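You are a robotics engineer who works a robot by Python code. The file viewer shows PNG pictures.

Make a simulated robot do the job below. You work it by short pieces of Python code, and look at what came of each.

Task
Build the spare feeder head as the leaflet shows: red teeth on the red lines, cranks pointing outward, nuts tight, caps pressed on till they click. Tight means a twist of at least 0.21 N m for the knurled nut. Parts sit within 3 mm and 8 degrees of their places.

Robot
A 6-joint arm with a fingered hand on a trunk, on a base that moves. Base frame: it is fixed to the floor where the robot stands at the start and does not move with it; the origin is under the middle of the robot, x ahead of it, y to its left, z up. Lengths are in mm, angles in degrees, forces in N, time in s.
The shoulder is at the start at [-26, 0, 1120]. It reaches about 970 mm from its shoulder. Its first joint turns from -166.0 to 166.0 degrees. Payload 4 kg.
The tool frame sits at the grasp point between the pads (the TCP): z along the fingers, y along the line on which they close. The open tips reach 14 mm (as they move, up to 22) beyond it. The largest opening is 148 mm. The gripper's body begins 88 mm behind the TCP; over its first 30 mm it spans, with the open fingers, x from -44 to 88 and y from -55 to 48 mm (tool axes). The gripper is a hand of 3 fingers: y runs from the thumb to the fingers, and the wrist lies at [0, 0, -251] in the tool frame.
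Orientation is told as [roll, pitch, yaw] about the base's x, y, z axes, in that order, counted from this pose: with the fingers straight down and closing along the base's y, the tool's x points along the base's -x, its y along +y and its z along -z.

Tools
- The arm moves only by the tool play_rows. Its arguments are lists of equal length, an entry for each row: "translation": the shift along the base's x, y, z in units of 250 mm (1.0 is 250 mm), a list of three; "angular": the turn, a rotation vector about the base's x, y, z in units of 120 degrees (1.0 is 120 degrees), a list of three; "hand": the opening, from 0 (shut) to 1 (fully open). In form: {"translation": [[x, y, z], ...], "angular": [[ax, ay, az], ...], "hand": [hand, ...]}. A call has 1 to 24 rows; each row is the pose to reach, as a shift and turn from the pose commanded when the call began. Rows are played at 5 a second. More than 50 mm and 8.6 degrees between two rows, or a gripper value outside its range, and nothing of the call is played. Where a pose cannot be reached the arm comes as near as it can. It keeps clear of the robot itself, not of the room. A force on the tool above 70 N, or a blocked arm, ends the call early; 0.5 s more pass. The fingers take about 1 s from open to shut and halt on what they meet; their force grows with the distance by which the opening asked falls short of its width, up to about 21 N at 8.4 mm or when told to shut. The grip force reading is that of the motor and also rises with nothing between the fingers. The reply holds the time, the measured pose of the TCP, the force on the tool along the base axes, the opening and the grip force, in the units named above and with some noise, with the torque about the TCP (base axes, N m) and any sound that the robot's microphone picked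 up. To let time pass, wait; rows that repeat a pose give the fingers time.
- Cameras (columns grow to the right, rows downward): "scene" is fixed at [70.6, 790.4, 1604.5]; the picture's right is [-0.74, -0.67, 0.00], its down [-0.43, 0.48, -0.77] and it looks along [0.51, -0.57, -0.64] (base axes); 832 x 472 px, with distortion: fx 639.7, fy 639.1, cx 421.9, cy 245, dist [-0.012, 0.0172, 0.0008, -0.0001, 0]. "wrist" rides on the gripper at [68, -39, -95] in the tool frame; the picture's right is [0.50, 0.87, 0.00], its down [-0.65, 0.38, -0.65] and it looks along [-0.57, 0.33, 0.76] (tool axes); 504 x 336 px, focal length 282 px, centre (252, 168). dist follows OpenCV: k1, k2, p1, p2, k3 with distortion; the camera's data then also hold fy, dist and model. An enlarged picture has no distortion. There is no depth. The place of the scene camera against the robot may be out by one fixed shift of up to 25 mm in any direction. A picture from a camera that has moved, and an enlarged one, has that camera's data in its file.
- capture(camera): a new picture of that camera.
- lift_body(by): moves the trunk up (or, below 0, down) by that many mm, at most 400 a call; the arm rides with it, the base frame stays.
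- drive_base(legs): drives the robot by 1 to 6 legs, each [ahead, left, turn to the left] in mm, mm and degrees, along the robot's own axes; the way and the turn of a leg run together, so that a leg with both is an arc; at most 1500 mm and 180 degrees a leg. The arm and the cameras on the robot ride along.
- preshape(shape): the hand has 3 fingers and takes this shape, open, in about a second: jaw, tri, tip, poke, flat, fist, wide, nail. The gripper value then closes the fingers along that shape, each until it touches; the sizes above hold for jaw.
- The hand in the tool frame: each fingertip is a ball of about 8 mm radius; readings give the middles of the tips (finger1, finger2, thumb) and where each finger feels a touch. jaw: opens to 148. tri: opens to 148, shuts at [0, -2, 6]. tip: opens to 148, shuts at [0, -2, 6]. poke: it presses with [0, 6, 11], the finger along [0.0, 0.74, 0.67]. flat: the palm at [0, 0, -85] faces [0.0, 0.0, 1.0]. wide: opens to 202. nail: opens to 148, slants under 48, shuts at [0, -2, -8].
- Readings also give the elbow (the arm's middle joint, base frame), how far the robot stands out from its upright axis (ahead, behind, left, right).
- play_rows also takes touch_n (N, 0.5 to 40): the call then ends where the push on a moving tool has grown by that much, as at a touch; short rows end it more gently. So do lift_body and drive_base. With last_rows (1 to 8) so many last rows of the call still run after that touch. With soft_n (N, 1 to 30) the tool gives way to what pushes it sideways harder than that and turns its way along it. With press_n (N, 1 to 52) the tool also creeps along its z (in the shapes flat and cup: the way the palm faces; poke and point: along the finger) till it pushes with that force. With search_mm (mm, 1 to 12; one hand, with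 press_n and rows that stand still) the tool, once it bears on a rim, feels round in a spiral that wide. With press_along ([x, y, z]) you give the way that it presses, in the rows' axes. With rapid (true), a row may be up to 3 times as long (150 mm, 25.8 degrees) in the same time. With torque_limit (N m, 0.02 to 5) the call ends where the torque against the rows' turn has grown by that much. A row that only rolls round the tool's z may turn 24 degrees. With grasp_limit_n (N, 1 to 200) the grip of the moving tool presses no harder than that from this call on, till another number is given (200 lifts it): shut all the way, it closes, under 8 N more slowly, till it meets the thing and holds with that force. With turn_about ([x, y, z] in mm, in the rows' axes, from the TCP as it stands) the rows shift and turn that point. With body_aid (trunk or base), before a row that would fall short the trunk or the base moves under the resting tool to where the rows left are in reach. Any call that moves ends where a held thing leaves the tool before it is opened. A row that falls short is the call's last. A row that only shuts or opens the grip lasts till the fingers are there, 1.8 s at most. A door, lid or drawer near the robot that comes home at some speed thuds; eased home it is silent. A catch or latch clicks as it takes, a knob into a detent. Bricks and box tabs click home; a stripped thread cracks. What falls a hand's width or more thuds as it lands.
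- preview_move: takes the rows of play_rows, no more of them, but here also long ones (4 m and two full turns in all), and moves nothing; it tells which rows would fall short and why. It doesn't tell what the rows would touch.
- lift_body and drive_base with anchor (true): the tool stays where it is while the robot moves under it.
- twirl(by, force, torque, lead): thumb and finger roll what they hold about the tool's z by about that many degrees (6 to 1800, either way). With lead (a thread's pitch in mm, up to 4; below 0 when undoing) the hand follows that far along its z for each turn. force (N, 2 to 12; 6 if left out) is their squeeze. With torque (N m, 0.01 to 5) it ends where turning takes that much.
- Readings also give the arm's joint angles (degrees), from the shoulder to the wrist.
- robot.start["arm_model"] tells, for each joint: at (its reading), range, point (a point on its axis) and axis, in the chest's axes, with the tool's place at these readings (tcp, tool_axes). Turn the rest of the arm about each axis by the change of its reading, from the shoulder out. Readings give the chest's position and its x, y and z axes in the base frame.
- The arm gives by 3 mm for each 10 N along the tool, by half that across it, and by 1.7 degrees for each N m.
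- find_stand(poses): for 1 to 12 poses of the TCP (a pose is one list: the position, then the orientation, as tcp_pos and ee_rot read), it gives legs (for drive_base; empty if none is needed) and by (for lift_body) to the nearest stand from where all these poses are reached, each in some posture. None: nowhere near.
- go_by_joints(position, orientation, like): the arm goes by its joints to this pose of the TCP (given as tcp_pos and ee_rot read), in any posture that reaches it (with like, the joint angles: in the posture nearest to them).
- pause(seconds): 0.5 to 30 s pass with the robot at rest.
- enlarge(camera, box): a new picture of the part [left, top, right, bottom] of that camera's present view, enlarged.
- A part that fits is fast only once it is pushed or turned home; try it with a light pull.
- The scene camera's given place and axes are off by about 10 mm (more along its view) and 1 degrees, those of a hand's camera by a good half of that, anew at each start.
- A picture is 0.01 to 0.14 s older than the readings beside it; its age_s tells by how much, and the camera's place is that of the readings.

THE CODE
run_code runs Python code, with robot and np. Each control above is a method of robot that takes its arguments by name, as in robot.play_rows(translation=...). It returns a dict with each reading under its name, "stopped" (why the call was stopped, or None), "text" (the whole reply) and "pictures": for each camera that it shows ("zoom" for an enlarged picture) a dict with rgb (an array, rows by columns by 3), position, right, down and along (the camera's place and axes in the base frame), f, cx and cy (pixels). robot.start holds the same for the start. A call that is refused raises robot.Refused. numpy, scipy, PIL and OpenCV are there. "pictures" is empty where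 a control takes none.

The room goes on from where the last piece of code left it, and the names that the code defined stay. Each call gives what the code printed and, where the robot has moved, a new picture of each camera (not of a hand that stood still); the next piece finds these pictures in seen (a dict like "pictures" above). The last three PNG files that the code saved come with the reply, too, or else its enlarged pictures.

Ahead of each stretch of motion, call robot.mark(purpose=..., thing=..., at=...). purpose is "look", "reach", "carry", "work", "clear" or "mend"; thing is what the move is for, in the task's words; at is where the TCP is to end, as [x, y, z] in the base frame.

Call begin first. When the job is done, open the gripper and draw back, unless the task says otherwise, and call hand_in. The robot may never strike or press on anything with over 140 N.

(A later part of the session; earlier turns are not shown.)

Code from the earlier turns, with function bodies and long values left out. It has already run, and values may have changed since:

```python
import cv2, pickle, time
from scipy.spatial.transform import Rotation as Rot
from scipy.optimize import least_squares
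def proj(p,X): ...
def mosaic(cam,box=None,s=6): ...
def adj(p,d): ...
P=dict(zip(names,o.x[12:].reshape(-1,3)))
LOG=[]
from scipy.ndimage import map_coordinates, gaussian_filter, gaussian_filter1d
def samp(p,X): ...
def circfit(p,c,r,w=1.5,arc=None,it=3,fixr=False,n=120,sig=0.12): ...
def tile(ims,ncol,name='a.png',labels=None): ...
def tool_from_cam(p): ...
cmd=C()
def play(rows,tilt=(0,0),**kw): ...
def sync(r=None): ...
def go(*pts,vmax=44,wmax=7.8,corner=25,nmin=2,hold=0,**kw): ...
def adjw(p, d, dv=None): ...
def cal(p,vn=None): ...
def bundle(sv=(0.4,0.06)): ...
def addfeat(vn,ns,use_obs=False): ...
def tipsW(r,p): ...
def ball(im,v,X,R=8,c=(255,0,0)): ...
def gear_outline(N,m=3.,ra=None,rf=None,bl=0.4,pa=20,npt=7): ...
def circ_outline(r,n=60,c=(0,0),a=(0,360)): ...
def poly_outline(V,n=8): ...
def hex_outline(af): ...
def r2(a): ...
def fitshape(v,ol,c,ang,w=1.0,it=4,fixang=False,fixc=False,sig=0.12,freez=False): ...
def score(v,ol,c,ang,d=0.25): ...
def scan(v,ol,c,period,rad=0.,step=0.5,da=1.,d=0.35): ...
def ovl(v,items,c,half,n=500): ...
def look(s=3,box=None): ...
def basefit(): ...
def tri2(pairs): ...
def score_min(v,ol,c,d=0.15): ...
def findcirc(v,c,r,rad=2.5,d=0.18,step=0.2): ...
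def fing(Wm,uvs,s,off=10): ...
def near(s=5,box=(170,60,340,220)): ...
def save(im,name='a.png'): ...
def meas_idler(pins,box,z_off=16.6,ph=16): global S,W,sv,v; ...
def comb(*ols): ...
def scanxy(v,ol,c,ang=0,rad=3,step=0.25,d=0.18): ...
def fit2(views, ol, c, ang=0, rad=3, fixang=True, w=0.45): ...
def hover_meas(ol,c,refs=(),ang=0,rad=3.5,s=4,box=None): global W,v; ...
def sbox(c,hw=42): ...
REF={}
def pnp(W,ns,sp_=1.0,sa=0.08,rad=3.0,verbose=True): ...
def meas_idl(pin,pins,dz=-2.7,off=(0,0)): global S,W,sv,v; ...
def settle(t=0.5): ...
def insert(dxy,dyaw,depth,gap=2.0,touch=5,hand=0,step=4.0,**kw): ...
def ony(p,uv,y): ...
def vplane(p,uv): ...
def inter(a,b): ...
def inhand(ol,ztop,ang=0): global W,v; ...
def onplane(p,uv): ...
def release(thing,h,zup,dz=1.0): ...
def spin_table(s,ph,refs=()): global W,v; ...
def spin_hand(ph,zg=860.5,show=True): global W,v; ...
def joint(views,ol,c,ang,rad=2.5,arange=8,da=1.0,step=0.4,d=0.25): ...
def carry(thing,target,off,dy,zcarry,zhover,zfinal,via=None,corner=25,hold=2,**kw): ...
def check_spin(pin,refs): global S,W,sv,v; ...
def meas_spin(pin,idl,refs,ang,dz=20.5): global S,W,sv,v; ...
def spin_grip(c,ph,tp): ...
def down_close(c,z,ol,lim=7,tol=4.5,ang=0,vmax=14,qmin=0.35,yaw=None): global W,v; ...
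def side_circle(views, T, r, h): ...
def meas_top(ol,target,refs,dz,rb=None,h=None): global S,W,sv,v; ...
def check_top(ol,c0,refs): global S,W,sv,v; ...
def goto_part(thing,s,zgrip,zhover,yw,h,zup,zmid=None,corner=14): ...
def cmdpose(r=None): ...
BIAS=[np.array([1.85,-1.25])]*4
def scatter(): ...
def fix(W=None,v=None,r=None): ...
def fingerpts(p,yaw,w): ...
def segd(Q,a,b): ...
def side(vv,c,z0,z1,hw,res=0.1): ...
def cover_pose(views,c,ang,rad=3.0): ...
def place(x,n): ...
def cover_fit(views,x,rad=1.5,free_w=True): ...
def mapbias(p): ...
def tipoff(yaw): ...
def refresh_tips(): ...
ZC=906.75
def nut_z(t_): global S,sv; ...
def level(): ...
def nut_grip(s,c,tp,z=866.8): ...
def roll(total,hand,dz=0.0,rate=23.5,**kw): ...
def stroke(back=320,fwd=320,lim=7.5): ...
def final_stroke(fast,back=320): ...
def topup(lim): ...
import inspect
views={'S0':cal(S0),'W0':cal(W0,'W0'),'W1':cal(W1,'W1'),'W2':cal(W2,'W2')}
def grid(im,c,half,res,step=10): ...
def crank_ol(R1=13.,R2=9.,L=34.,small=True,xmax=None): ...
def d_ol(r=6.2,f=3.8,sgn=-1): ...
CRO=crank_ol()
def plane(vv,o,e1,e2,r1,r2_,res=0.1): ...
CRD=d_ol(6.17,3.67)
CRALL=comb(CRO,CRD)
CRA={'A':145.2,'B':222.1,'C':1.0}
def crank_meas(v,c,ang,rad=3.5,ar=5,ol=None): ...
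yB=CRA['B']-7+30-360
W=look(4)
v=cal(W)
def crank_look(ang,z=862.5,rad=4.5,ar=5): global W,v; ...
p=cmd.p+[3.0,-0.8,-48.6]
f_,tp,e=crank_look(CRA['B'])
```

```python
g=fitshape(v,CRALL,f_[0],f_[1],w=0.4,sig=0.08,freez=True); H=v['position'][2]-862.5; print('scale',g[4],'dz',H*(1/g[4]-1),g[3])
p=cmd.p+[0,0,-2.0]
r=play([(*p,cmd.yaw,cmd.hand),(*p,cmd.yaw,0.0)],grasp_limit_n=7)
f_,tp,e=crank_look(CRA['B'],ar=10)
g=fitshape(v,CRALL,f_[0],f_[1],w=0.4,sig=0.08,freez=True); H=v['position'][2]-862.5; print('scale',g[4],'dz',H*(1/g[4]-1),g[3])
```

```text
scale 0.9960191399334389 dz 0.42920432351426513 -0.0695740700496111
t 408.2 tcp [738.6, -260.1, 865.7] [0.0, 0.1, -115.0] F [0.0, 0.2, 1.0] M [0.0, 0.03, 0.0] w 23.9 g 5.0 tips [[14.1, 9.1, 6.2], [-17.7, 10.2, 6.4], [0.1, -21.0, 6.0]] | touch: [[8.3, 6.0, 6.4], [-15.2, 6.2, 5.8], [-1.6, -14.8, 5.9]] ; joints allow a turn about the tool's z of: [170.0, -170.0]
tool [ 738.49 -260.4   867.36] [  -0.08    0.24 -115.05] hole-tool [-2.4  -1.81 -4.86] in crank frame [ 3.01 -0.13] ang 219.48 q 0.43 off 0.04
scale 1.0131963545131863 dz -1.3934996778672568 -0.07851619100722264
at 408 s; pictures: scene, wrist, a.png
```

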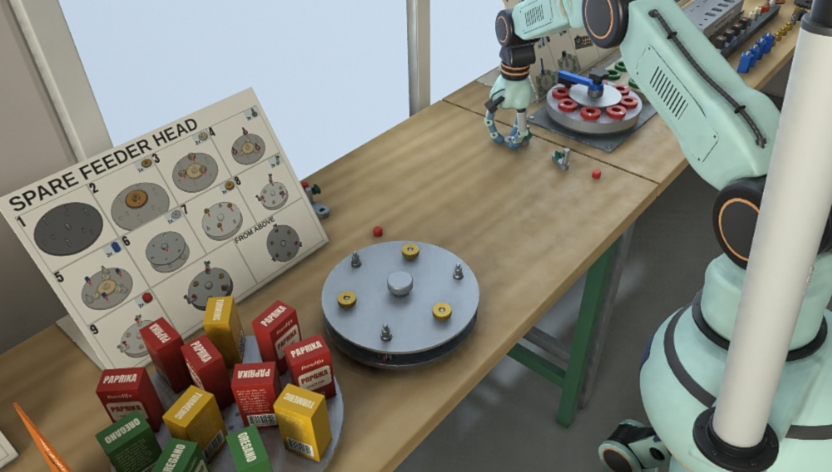

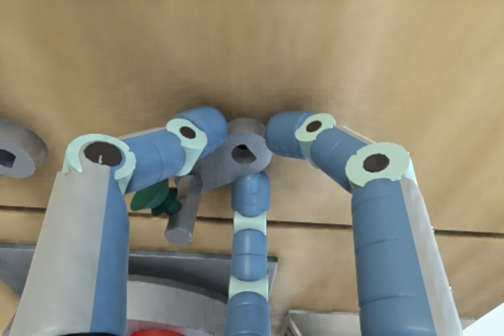

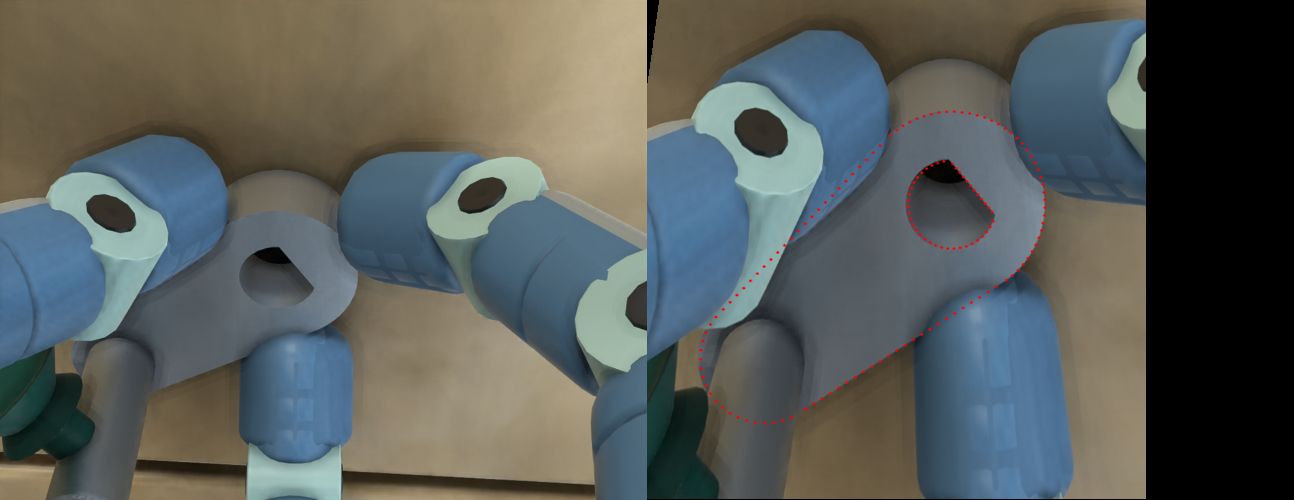

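```python
fix(); print(cmd.p,cmd.yaw)
OUT={'1':241.0,'2':1.0,'3':121.0}
for k in '123': print(k,np.degrees(np.arctan2(*(P['S'+k]-P['hex'])[1::-1])))
off=np.array([-2.5,-0.7]); dy=OUT['1']-219.5
cmd.p[:2]+=np.mean(BIAS,0)-mapbias(P['P1'])[:2]*0-mapbias(cmd.p)[:2]   # bias of the arm over the plate
r=carry('crank',P['S1'],off,dy,955,955,929,grasp_limit_n=12,tilt=level())
W=look(4); v=pnp(W,['knobT','nut1','nut3','rim','S2','S3']); tp=tool_from_cam(W)[0]+v['d'][:3]
f_=crank_meas(v,[tp[0],tp[1],tp[2]-3.5],241,4.5,6); print(tp,f_)
S=mosaic('scene',sbox(tp-[0,0,8],55)); sv=cal(S)
tile([cv2.resize(W['rgb'],(756,504)),cv2.resize(S['rgb'],(576,504))],2)
```

```text
[ 738.98 -258.56  865.  ] -115.02438170592362
1 -119.12905701623028
2 0.8472370904333477
3 121.27881794947352
t 412.0 tcp [517.2, 199.8, 956.2] [-0.5, -0.1, -93.6] F [-0.5, 0.0, -0.6] M [0.02, -0.04, 0.0] w 24.3 g 12.0 tips [[13.0, 8.3, 4.5], [-16.5, 12.0, 4.1], [-0.4, -20.1, 4.7]] | touch: [[8.6, 6.3, 5.0], [-14.1, 6.9, 5.2], [-2.8, -14.5, 5.3]] ; joints allow a turn about the tool's z of: [140.0, -200.0]
pnp ['knobT'] [ 0.92 -0.9   0.42 -0.01 -0.01 -0.01] res [0.]
[516.87 198.04 955.58] (array([515.15, 195.66, 952.08]), np.float64(238.91621697821694), np.float64(0.4533333333333333), np.float64(-0.02824398253999029), np.float64(1.0000000128965578))
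at 412 s; pictures: scene, wrist, a.png
```

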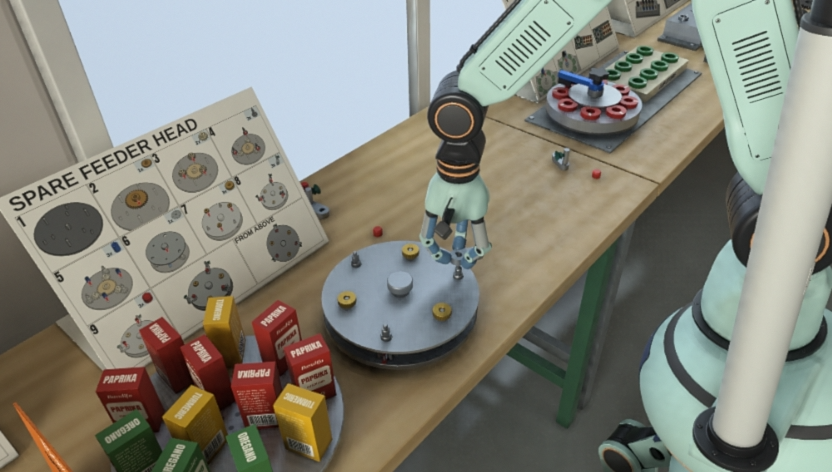

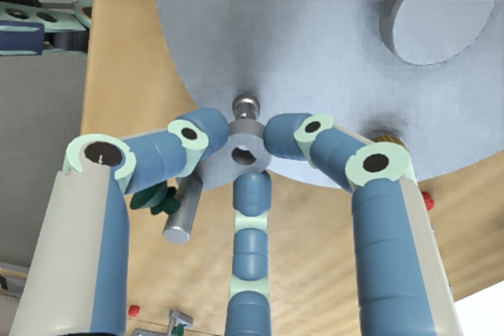

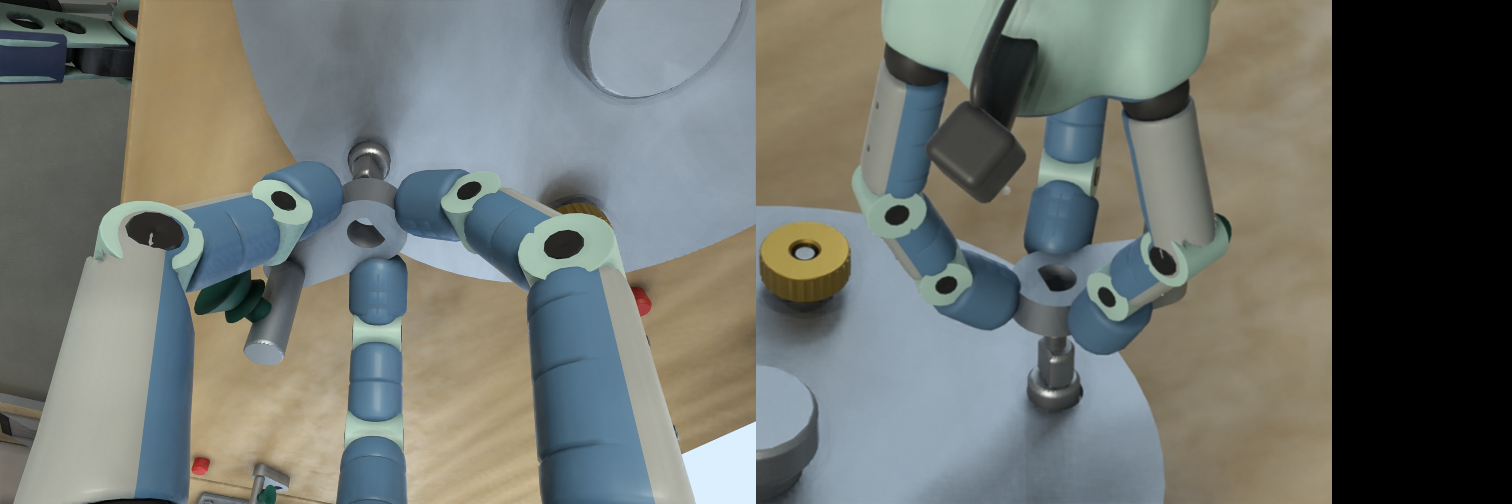

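```python
def ol3(ol,z): 
    p,n=ol; return np.c_[p,np.full(len(p),z)],np.c_[-n[:,1],n[:,0],np.zeros(len(p))],np.c_[n,np.zeros(len(p))]
def projN(v,X):
    Y=(X-v['position'])@np.array([v['right'],v['down'],v['along']]).T; return Y[...,:2]/Y[...,2:]*v['f']+[v['cx'],v['cy']]
print(proj(v,P['S1']),projN(v,P['S1']),proj(sv,P['S1']),projN(sv,P['S1']))
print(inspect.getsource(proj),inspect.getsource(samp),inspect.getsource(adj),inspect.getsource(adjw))
tile([cv2.resize(W['rgb'][350:1000,560:1210],(650,650)),cv2.resize(S['rgb'][190:450,170:430],(650,650),interpolation=cv2.INTER_CUBIC)],2)
```

```text
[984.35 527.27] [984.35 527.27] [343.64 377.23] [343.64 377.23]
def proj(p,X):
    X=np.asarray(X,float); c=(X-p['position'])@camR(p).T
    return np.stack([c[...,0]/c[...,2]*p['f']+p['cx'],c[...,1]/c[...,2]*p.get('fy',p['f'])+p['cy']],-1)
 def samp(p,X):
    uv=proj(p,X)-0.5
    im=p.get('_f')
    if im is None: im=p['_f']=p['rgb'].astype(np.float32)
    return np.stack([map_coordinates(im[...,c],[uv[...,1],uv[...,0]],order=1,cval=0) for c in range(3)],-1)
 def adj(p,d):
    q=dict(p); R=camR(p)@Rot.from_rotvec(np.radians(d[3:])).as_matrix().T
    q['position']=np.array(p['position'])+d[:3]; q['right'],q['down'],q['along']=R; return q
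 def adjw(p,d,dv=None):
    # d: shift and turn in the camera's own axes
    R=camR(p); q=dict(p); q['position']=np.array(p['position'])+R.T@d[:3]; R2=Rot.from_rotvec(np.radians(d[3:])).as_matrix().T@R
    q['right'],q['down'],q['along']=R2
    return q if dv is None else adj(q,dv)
at 412 s; pictures: a.png
```

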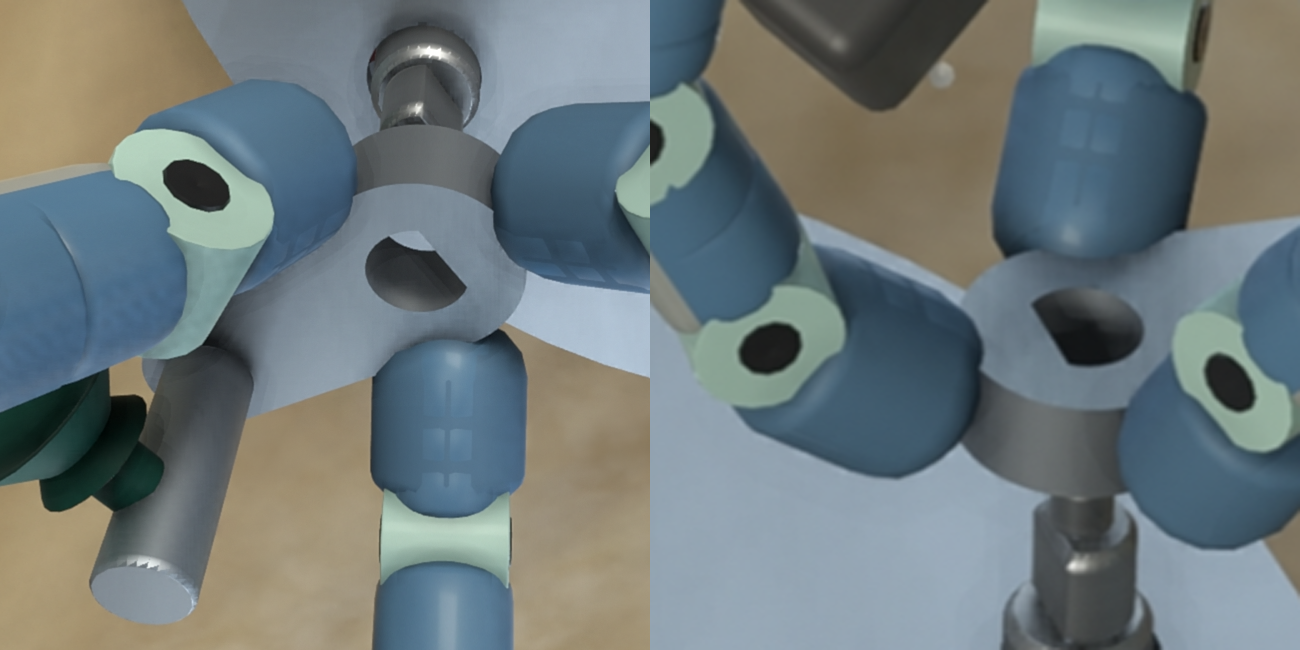

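```python
def crank_model(campos,pose,rp=6.0,rt=5.4,ht=33.0):
    R=Rot.from_rotvec(np.radians([pose[3],pose[4],0])).as_matrix()@Rot.from_euler('z',pose[5],degrees=True).as_matrix(); c=R.T@(campos-pose[:3])
    A=[ol3(CRO,0),ol3(CRD,0)]
    b=ol3(CRO,-12); k=np.sum((c-b[0])*b[2],1)>25; A.append(tuple(x[k] for x in b))
    b=ol3(circ_outline(rt,30,c=(34,0)),ht); k=np.sum((c-b[0])*b[2],1)<0; A.append(tuple(x[k] for x in b))
    d=c[:2]-[34,0]; L=np.linalg.norm(d); a0=np.arctan2(d[1],d[0]); da=np.arccos(rp/L)
    for s in (1,-1):
        n=np.array([np.cos(a0+s*da),np.sin(a0+s*da),0]); zs=np.linspace(4,30,14); A.append((np.array([34,0,0])+rp*n+zs[:,None]*[0,0,1.],np.tile([0,0,1.],(14,1)),np.tile(n,(14,1))))
    return [np.vstack([a[i] for a in A]) for i in range(2)]
def xf(pose,X):
    R=Rot.from_rotvec(np.radians([pose[3],pose[4],0])).as_matrix()@Rot.from_euler('z',pose[5],degrees=True).as_matrix(); return X@R.T+pose[:3]
def pix(v,uv):
    im=v.get('_f')
    if im is None: im=v['_f']=v['rgb'].astype(np.float32)
    return np.stack([map_coordinates(im[...,c],[uv[...,1]-0.5,uv[...,0]-0.5],order=1,cval=0) for c in range(3)],-1)
def fit6(vs,pose,model=crank_model,ws=(1.2,0.8,0.5,0.35,0.3),st=3.0,show=True,mask=True,half=38,**kw):
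    pose=np.array(pose,float); p0=pose.copy()
    for w in ws:
        O=[]
        for vv in vs:
            X,T=model(vv['position'],pose,**kw); uv=proj(vv,xf(pose,X)); t=proj(vv,xf(pose,X+0.1*T))-uv; t/=np.linalg.norm(t,axis=1)[:,None]; n=np.c_[-t[:,1],t[:,0]]
            k=vv['f']/np.dot(pose[:3]-vv['position'],vv['along']); s=np.arange(-w,w+1e-6,0.025)
            I=pix(vv,uv[:,None]+n[:,None]*(s*k)[None,:,None]); G=np.linalg.norm(gaussian_filter1d(I,max(0.07,0.9/k)/0.025,axis=1,order=1,mode='nearest'),axis=2)
            j=G.argmax(1); g=G.max(1); ok=(j>1)&(j<len(s)-2)&(g>0.15)
            if mask:
                for e_ in (0,-1):
                    c_=I[:,e_]; ok&=~((c_[:,2]>c_[:,0]*1.45+3)|(c_[:,1]>c_[:,0]*1.12+3)&(c_[:,1]>c_[:,2]*0.97))
            O.append((vv,X[ok],uv[ok]+n[ok]*(s[j[ok]]*k)[:,None],n[ok],k))
        f=lambda x:np.r_[np.concatenate([np.sum((proj(vv,xf(x,X))-E)*n,1)/k/0.06 for vv,X,E,n,k in O]),(x[:3]-p0[:3])/3,(x[3:5]-p0[3:5])/st,(x[5]-p0[5])/20]
        o_=least_squares(f,pose,loss='cauchy'); pose=o_.x
    J=o_.jac; sd=np.sqrt(np.diag(np.linalg.inv(J.T@J))); res=np.abs(o_.fun[:-6]*0.06)
    print('pose',np.round(pose,2),'sd',np.round(sd,2),'n',len(res),'inl',int((res<0.1).sum()))
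    ims=[]
    for vv,X,E,n,k in O:
        c=proj(vv,xf(pose,np.array([[14,0,6.]])*(model is crank_model)))[0]; sc=600/(2*half*k); M=np.array([[sc,0,300-sc*c[0]+(sc-1)/2],[0,sc,300-sc*c[1]+(sc-1)/2]]); im=cv2.warpAffine(vv['rgb'],M,(600,600),flags=cv2.INTER_CUBIC)
        Xa,_=model(vv['position'],pose,**kw)
        for XX,col in ((Xa,(255,255,0)),(X,(255,0,0))):
            for u in (proj(vv,xf(pose,XX))-c)*sc+299.5: cv2.circle(im,(int(u[0]*8),int(u[1]*8)),7,col,-1,cv2.LINE_AA,3)
        ims.append(im)
    if show: tile(ims,2)
    return pose,ims
p1,i1=fit6([views['W1'],views['W0']],[*P['crA'],0,0,145.2],show=False)
p2,i2=fit6([v],[*f_[0],0,0,f_[1]],show=False)
p3,i3=fit6([v,sv],p2,show=False)
tile([i1[0],i2[0],i3[1]],3)
```

```text
pose [ 620.3  -275.26  862.54    0.07    0.44  145.25] sd [0.02 0.01 0.03 0.04 0.04 0.02] n 450 inl 410
pose [514.81 196.36 953.14   1.19   0.54 239.6 ] sd [0.03 0.05 0.07 0.1  0.08 0.11] n 149 inl 95
pose [515.04 195.93 952.38   2.59  -1.79 241.57] sd [0.03 0.04 0.06 0.07 0.06 0.07] n 255 inl 163
at 412 s; pictures: a.png
```

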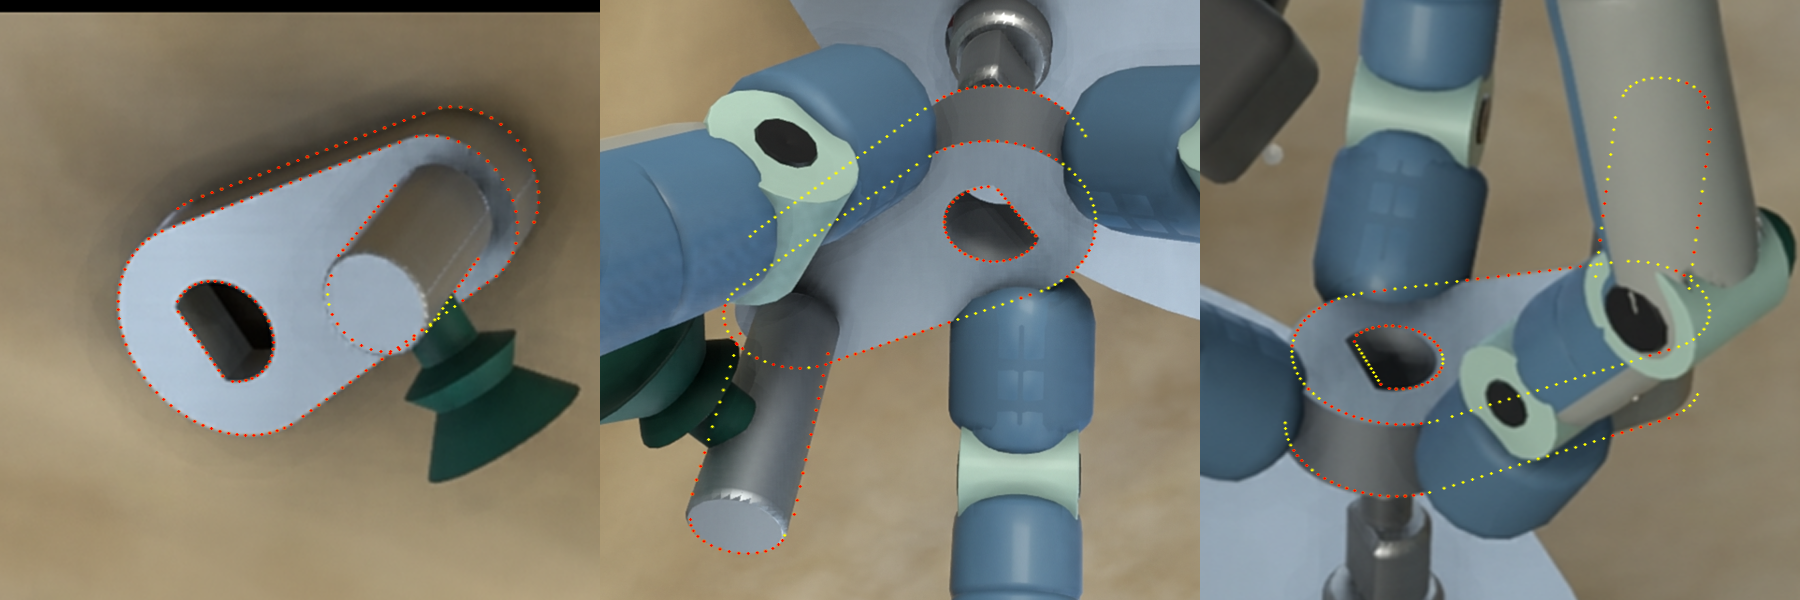

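```python
vsA=[views['W1'],views['W0']]
for rt,ht in ((5.4,33),(5.7,33),(6.0,32.4),(5.9,32.6)):
    print(rt,ht,end=' '); fit6(vsA,[*P['crA'],0,0,145.2],show=False,rt=rt,ht=ht)
for k in ('W1','W0'): print(circfit(views[k],P['crA_pin'],5.6,w=0.9))
print(REF['rim'][1],np.abs(REF['rim'][0][0]).max(),REF['knobT'][1],REF['C1'][1],REF['c1'][1],np.abs(REF['C1'][0][0]).max(),np.abs(REF['c1'][0][0]).max())
tile([side(v,P['S1'],895,945,18,0.08),side(sv,P['S1'],895,945,18,0.08),ovl(v,[(circ_outline(8.45),np.r_[P['S1'][:2],ZC],0)],np.r_[P['S1'][:2],ZC],16,450),ovl(v,[(REF['rim'][0],REF['rim'][1],0)],np.r_[500,200,ZC],60,600)],4)
```

```text
5.4 33 pose [ 620.3  -275.26  862.54    0.07    0.44  145.25] sd [0.02 0.01 0.03 0.04 0.04 0.02] n 450 inl 410
5.7 33 pose [ 620.3  -275.26  862.55   -0.01    0.42  145.24] sd [0.02 0.01 0.03 0.03 0.03 0.02] n 451 inl 430
6.0 32.4 pose [ 620.3  -275.27  862.55    0.11    0.34  145.24] sd [0.02 0.01 0.03 0.03 0.03 0.02] n 449 inl 425
5.9 32.6 pose [ 620.3  -275.26  862.55    0.05    0.37  145.24] sd [0.02 0.01 0.03 0.03 0.03 0.02] n 450 inl 425
(array([ 592.88, -255.91,  895.49]), np.float64(5.645254919154919), np.float64(0.75))
(array([ 593.27, -255.8 ,  895.49]), np.float64(5.673172219861237), np.float64(0.8))
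[560.93 280.67 906.75] 121.47803249592103 [561.2  280.53 931.4 ] [514.32 196.55 906.75] [477.34 279.16 906.75] 8.53 4.62
tan elev 1.4902431174081152
tan elev 0.899581676625918
at 412 s; pictures: none, as the robot has not moved
```

```python
tile([side(v,P['S1'],895,945,18,0.085),side(sv,P['S1'],895,945,18,0.085),ovl(v,[(REF['C1'][0],REF['C1'][1],0)],np.r_[P['S1'][:2],ZC],16,580),ovl(v,[(REF['rim'][0],REF['rim'][1],0)],np.r_[500,200,ZC],60,580)],2)
```

```text
tan elev 1.4902431174081152
tan elev 0.899581676625918
at 412 s; pictures: a.png
```

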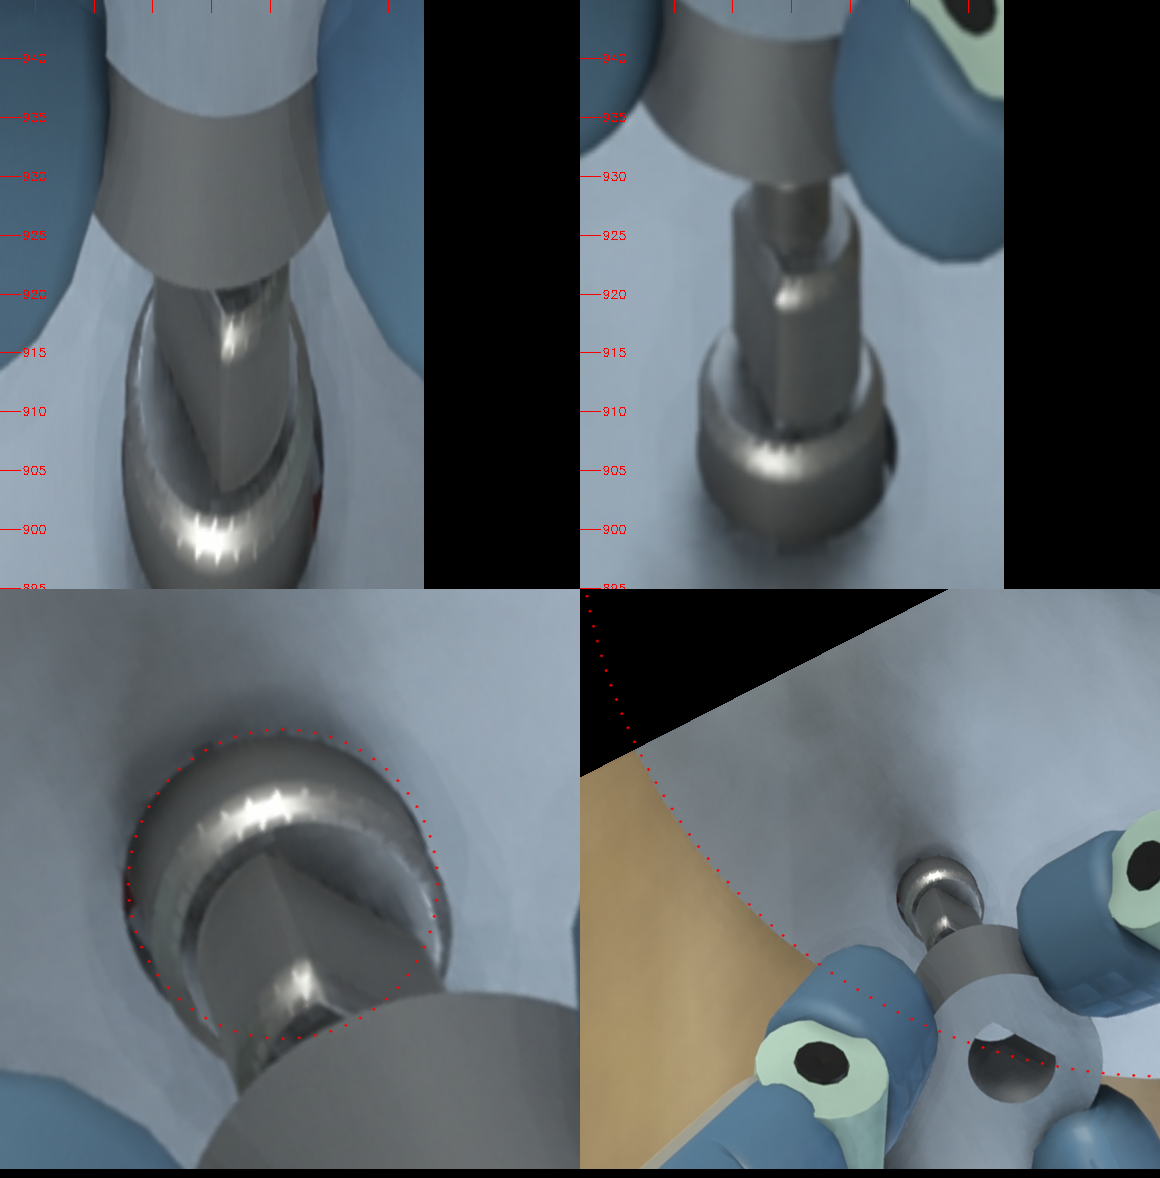

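```python
def cyl_sil(campos,c,r,z0,z1,n=8):
    d=campos[:2]-c[:2]; L=np.linalg.norm(d); a0=np.arctan2(d[1],d[0]); da=np.arccos(r/L); out=[]
    for s in (1,-1):
        nn=np.array([np.cos(a0+s*da),np.sin(a0+s*da),0]); zs=np.linspace(z0,z1,n); out.append((np.r_[c[:2],0]+r*nn+zs[:,None]*[0,0,1.],np.tile([0,0,1.],(n,1)),np.tile(nn,(n,1))))
    return out
REF['nut2']=(REF['nut1'][0],np.r_[P['T2'][:2],REF['nut1'][1][2]],0)
def world_edges(campos,skip=()):
    A=[]
    def add(ol,c,side_=0):
        b=ol3((ol[0]+c[:2],ol[1]),c[2]); d=np.sum((campos-b[0])*b[2],1); k=np.ones(len(d),bool) if side_==0 else (d*side_>0); A.append(tuple(x[k] for x in b))
    add(circ_outline(121.48,240),REF['rim'][1]); add(circ_outline(np.abs(REF['knobT'][0][0]).max(),50),REF['knobT'][1])
    for n in ('nut1','nut2','nut3'): add(circ_outline(np.abs(REF[n][0][0]).max(),30),REF[n][1])
    for k in '123':
        if k in skip: continue
        add(circ_outline(8.53,36),REF['C'+k][1],1); A.extend(cyl_sil(campos,P['S'+k],7.95,909,911.5,6))
    return [np.vstack([a[i] for a in A]) for i in range(2)]
def epnp(W,d0=None,ws=(1.5,0.9,0.5,0.35),sa=0.1,skip=()):
    v0=cal(W); v0['_f']=v0['rgb'].astype(np.float32); d=np.zeros(6) if d0 is None else np.array(d0,float); h,wd=W['rgb'].shape[:2]
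    for w in ws:
        vv=adj(v0,d); X,T=world_edges(vv['position'],skip); dep=(X-vv['position'])@vv['along']; uv=proj(vv,X)
        k_=(dep>30)&(uv[:,0]>20)&(uv[:,0]<wd-20)&(uv[:,1]>20)&(uv[:,1]<h-20); X,T,uv,dep=X[k_],T[k_],uv[k_],dep[k_]
        t=proj(vv,X+0.1*T)-uv; t/=np.linalg.norm(t,axis=1)[:,None]; n=np.c_[-t[:,1],t[:,0]]; k=vv['f']/dep; s=np.arange(-w,w+1e-6,0.025)
        I=pix(vv,uv[:,None]+n[:,None]*(s[None]*k[:,None])[...,None]); G=np.linalg.norm(gaussian_filter1d(I,max(0.09,0.9/np.median(k))/0.025,axis=1,order=1,mode='nearest'),axis=2)
        j=G.argmax(1); ok=(j>1)&(j<len(s)-2)&(G.max(1)>0.25)
        for e_ in (0,-1):
            c_=I[:,e_]; ok&=~((c_[:,2]>c_[:,0]*1.45+3)|(c_[:,1]>c_[:,0]*1.12+3)&(c_[:,1]>c_[:,2]*0.97))
        E=uv+n*(s[j]*k)[:,None]
        f=lambda x:np.r_[(np.sum((proj(adj(v0,x),X)-E)*n,1)/k/0.08)[ok],x[:3]/1.5,x[3:]/sa]
        o_=least_squares(f,d,loss='cauchy'); d=o_.x
    q=adj(v0,d); q['d']=d; res=np.abs(o_.fun[:-6]*0.08); print('epnp',np.round(d,2),'n',ok.sum(),'inl',(res<0.12).sum())
    sc=1000/wd; im=cv2.resize(W['rgb'],None,fx=sc,fy=sc,interpolation=cv2.INTER_AREA)
    for u,g in zip(proj(q,X[ok])*sc-0.5,res<0.12): cv2.circle(im,(int(u[0]*8),int(u[1]*8)),9,(255,0,0) if g else (255,255,0),-1,cv2.LINE_AA,3)
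    q['im']=im; return q
vq=epnp(W,v['d']); vq2=epnp(W)
S=mosaic('scene',[370,215,500,345]); sq=epnp(S); sv=cal(S)
def multi6(vs,p0,**kw):
    best=None
    for t1 in (-3,0,3):
        for t2 in (-3,0,3):
            p_,im=fit6(vs,np.array(p0)+[0,0,0,t1,t2,0],show=False,rt=5.7,**kw)
    return p_,im
p2,i2=multi6([vq],[*(f_[0]+vq['d'][:3]-v['d'][:3]),0,0,240])
tile([vq['im'],sq['im'][:667]],1)
```

```text
epnp [ 1.8  -0.58 -0.08 -0.1   0.15 -0.02] n 122 inl 100
epnp [ 1.82 -0.58 -0.07 -0.1   0.16 -0.02] n 122 inl 102
epnp [-0.12 -0.19  1.64  0.06  0.05  0.01] n 251 inl 225
pose [515.4  196.42 952.53   1.47   0.16 240.08] sd [0.03 0.04 0.06 0.11 0.08 0.1 ] n 150 inl 105
pose [515.22 196.56 952.79   2.25  -0.46 241.17] sd [0.04 0.07 0.1  0.11 0.09 0.12] n 150 inl 98
pose [515.5  196.   951.9    2.59  -1.53 241.77] sd [0.04 0.06 0.1  0.1  0.07 0.08] n 138 inl 112
pose [515.5  195.99 951.89   2.59  -1.54 241.77] sd [0.04 0.06 0.1  0.1  0.07 0.08] n 138 inl 110
pose [515.4  196.43 952.55   1.48   0.15 240.09] sd [0.03 0.04 0.06 0.11 0.08 0.1 ] n 150 inl 102
pose [515.51 195.99 951.88   2.58  -1.53 241.76] sd [0.04 0.06 0.1  0.1  0.07 0.08] n 140 inl 117
pose [515.5  195.99 951.9    2.59  -1.53 241.77] sd [0.04 0.06 0.1  0.1  0.07 0.08] n 140 inl 107
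pose [515.51 195.98 951.87   2.57  -1.53 241.75] sd [0.04 0.06 0.1  0.1  0.07 0.09] n 138 inl 113
pose [515.41 196.41 952.52   1.43   0.17 240.05] sd [0.03 0.04 0.06 0.11 0.08 0.1 ] n 149 inl 104
at 412 s; pictures: a.png
```

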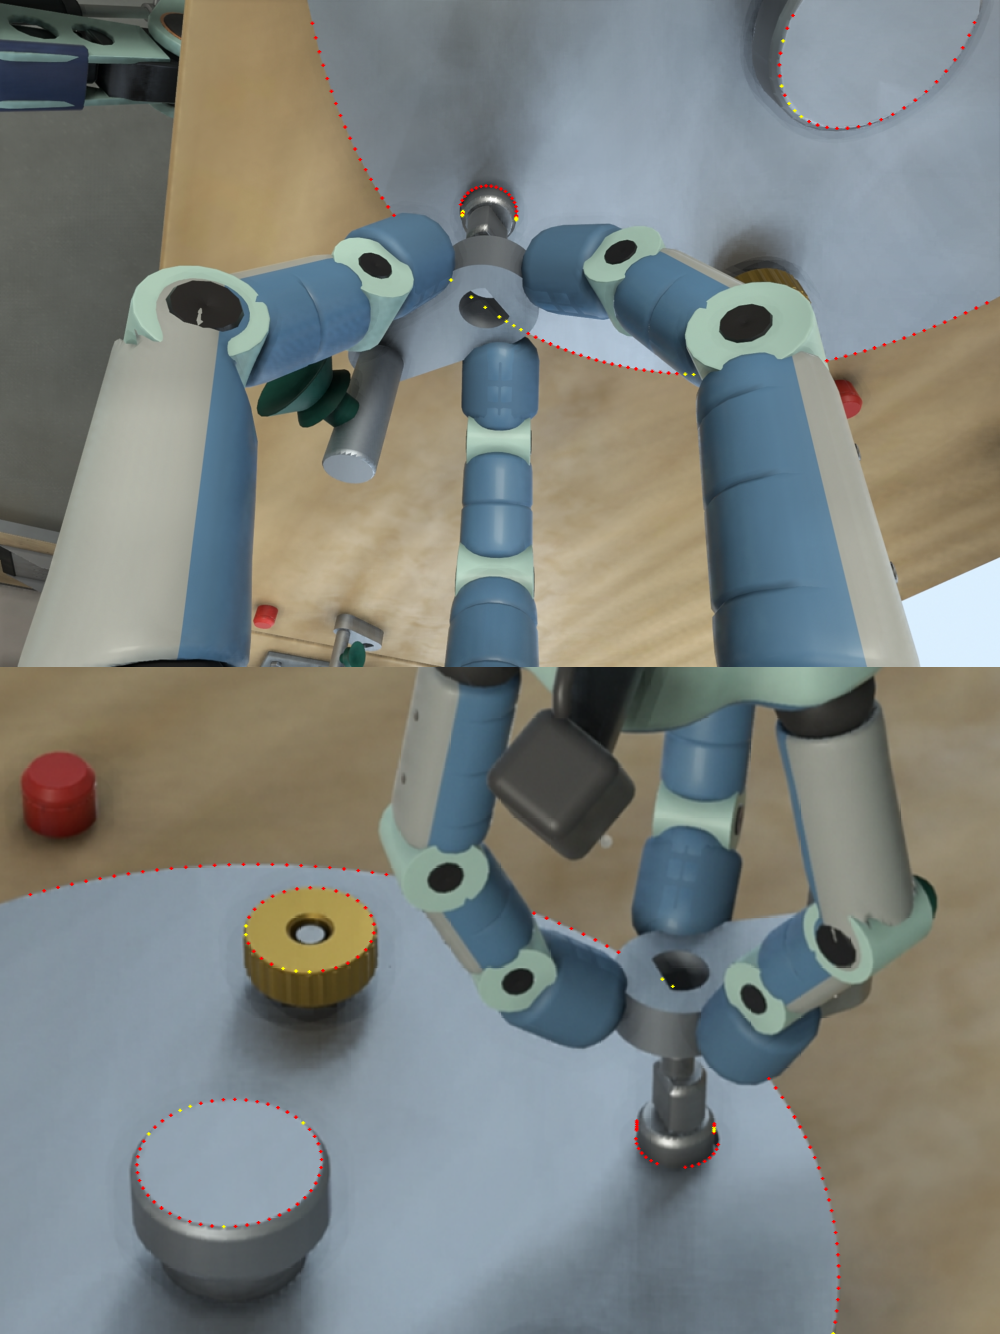

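```python
p3,i3=fit6([vq,sq],[515.5,196,951.9,2.6,-1.5,241.8],show=False,rt=5.7,ws=(0.5,0.35,0.3))
p4,i4=fit6([vq,sv],p3,show=False,rt=5.7,ws=(0.5,0.35,0.3))
tile(i3,2)
print('tool',tool_from_cam(W)[0]+vq['d'][:3],tool_from_cam(W)[1],'cmd',cmdpose(),'bottom',xf(p3,np.array([[0,0,-12.]])),'target',P['S1'])
```

```text
pose [515.59 196.24 952.07   2.48  -1.65 241.55] sd [0.03 0.04 0.04 0.05 0.05 0.07] n 274 inl 202
pose [515.63 196.35 952.14   2.37  -1.64 241.42] sd [0.03 0.04 0.04 0.06 0.06 0.08] n 277 inl 177
tool [517.76 198.35 955.08] [ -0.42  -0.12 -93.44] cmd [514.65 200.37 954.5 ] bottom [[515.94 196.75 940.09]] target [514.71 196.83 933.5 ]
at 412 s; pictures: scene, wrist, a.png
```

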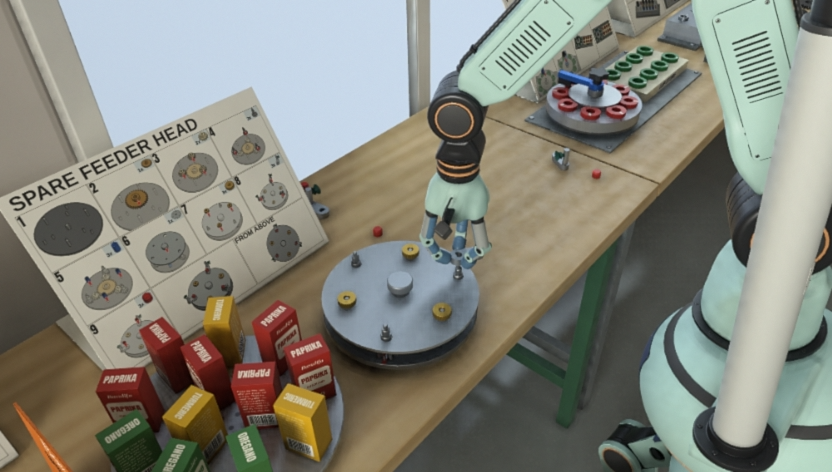

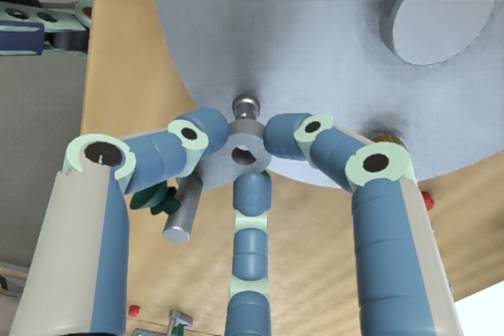

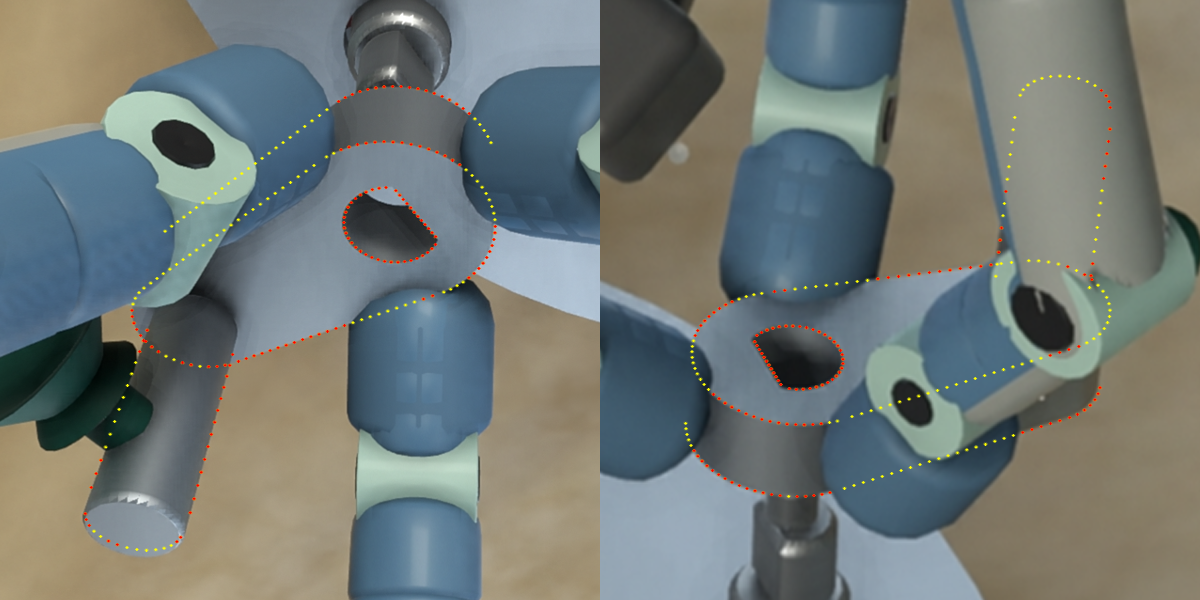

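```python
def crank_pose(p0,k,ws=(1.0,0.6,0.4,0.3),multi=True,skip=()):
    global W,S,v,sv
    W=look(4); v=epnp(W,LASTD[0],skip=skip); LASTD[0]=v['d']; tp,e=tool_from_cam(W); tp=tp+v['d'][:3]
    S=mosaic('scene',sbox(tp-[0,0,8],55)); sv=cal(S); sv=adj(sv,sq['d'])
    f_=crank_meas(v,[tp[0]+p0[0],tp[1]+p0[1],tp[2]+p0[2]],p0[5],2.5,3.75); res=[]
    import io,contextlib
    for t1 in ((-2,0,2) if multi else (0,)):
        for t2 in ((-2,0,2) if multi else (0,)):
            buf=io.StringIO()
            with contextlib.redirect_stdout(buf):
                p_,im=fit6([v],[*f_[0],p0[3]+t1,p0[4]+t2,f_[1]],show=False,rt=5.7,ws=ws)
                p_,im=fit6([v,sv],p_,show=False,rt=5.7,ws=(0.7,0.45,0.3))
            res.append((int(buf.getvalue().split()[-1]),p_,im))
    res.sort(key=lambda x:-x[0])
    for x in res[:4]: print(x[0],np.round(x[1],2))
    p_=res[0][1]; tile(res[0][2],2); b=xf(p_,np.array([[0,0,-12.]]))[0]; cp=cmdpose()
    print('tool',tp,e,'top-tool',p_[:3]-tp,'bottom',b,'need(bottom)',(P['S'+k]-b)[:2],'need(top)',(P['S'+k]-p_[:3])[:2],'tool-cmd',tp-cp,'mean bias',np.mean(BIAS,0)); return p_,tp,cp
LASTD=[vq['d']]; BIAS.append(np.array([3.1,-2.0]))
p=cmd.p+[0.3,0.5,-3.5]
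r=play([(*(0.5*(p+cmd.p)),cmd.yaw,0),(*p,cmd.yaw,0),(*p,cmd.yaw,0)],tilt=(-2.4,1.6))
pz,tp,cp=crank_pose([-2.2,-2.2,-2.9,0,0,241.5],'1')
```

```text
t 412.8 tcp [516.4, 201.3, 951.8] [-1.7, -2.4, -93.5] F [0.6, -0.4, -0.8] M [0.03, -0.01, 0.02] w 24.2 g 11.7 tips [[13.0, 8.3, 4.5], [-16.5, 12.0, 4.1], [-0.4, -20.1, 4.7]] | touch: [[8.1, 6.3, 4.6], [-14.3, 6.8, 4.7], [-2.0, -14.1, 5.4]] ; joints allow a turn about the tool's z of: [130.0, -200.0]
epnp [ 1.39 -1.22  0.5  -0.02  0.08  0.06] n 119 inl 98
228 [515.56 197.1  948.47   0.13  -0.04 241.34]
228 [515.56 197.1  948.47   0.13  -0.03 241.34]
228 [515.56 197.1  948.47   0.13  -0.04 241.34]
228 [515.56 197.11 948.47   0.13  -0.03 241.33]
tool [517.68 199.47 951.57] [ -1.7   -2.44 -93.5 ] top-tool [-2.13 -2.37 -3.1 ] bottom [515.56 197.13 936.47] need(bottom) [-0.86 -0.3 ] need(top) [-0.85 -0.27] tool-cmd [ 2.73 -1.41  0.66] mean bias [ 1.71 -1.51]
at 413 s; pictures: scene, wrist, a.png
```

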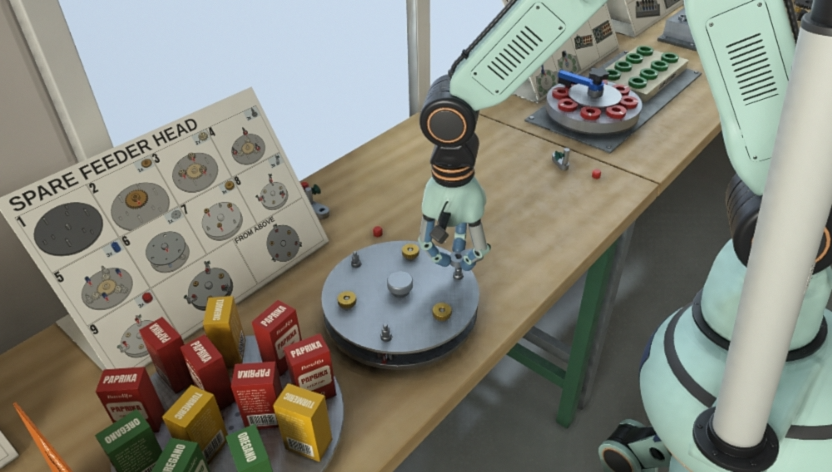

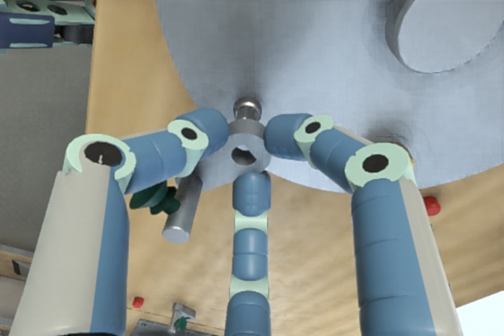

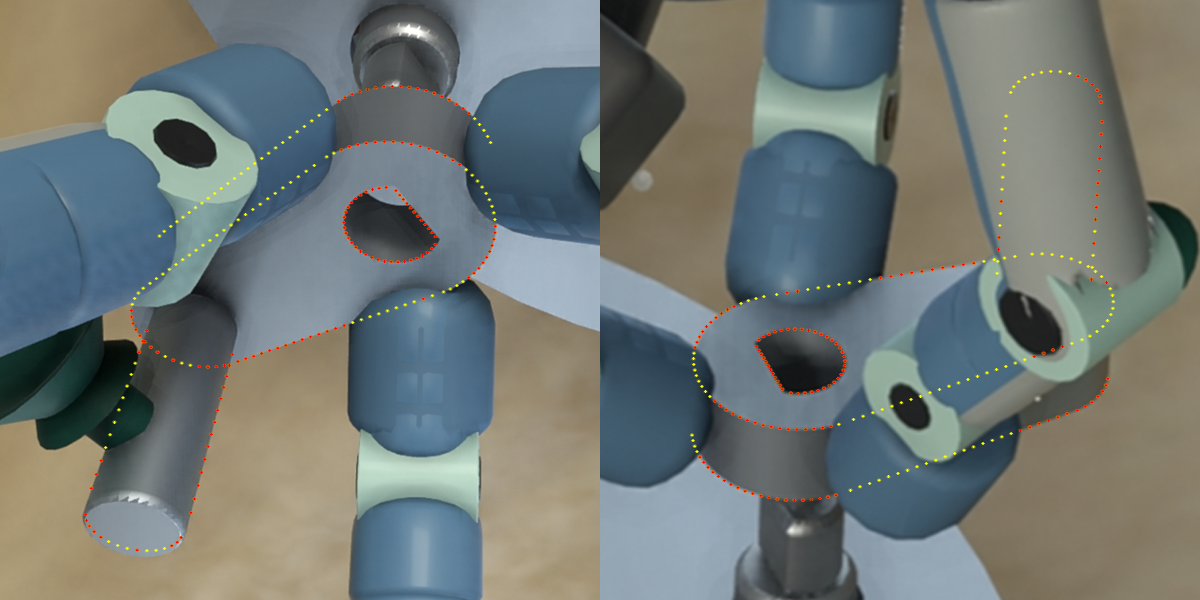

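```python
r=insert((-0.4,-0.1),0,25.5,gap=2.5,touch=4,step=3.0)
pz,tp,cp=crank_pose([-2.1,-2.3,-3.1,0,0,241.3],'1',multi=False,skip='1')
```

```text
t 415.7 tcp [514.6, 201.3, 929.7] [-1.7, -2.4, -93.5] F [-0.3, 0.5, 1.5] M [0.0, -0.01, 0.03] w 25.0 g 12.4 tips [[13.0, 8.3, 4.5], [-17.0, 10.8, 5.1], [0.2, -20.4, 5.3]] | touch: [[8.6, 5.7, 5.1], [-13.7, 6.0, 4.9], [-2.2, -14.5, 5.3]] ; joints allow a turn about the tool's z of: [130.0, -200.0] ; stopped in row 11: the force on the tool changed by as much as was asked; the commanded pose now lies on the row's line, as far along as the tool got
went down 22.1
epnp [ 1.68 -0.97 -0.31 -0.05  0.07 -0.17] n 82 inl 68
211 [513.9  197.55 926.2   -0.09   0.32 240.63]
tool [516.54 199.69 928.32] [ -1.73  -2.42 -93.42] top-tool [-2.65 -2.15 -2.13] bottom [513.83 197.53 914.2 ] need(bottom) [ 0.88 -0.7 ] need(top) [ 0.81 -0.72] tool-cmd [ 1.47 -0.67 -0.04] mean bias [ 1.71 -1.51]
at 416 s; pictures: scene, wrist, a.png
```

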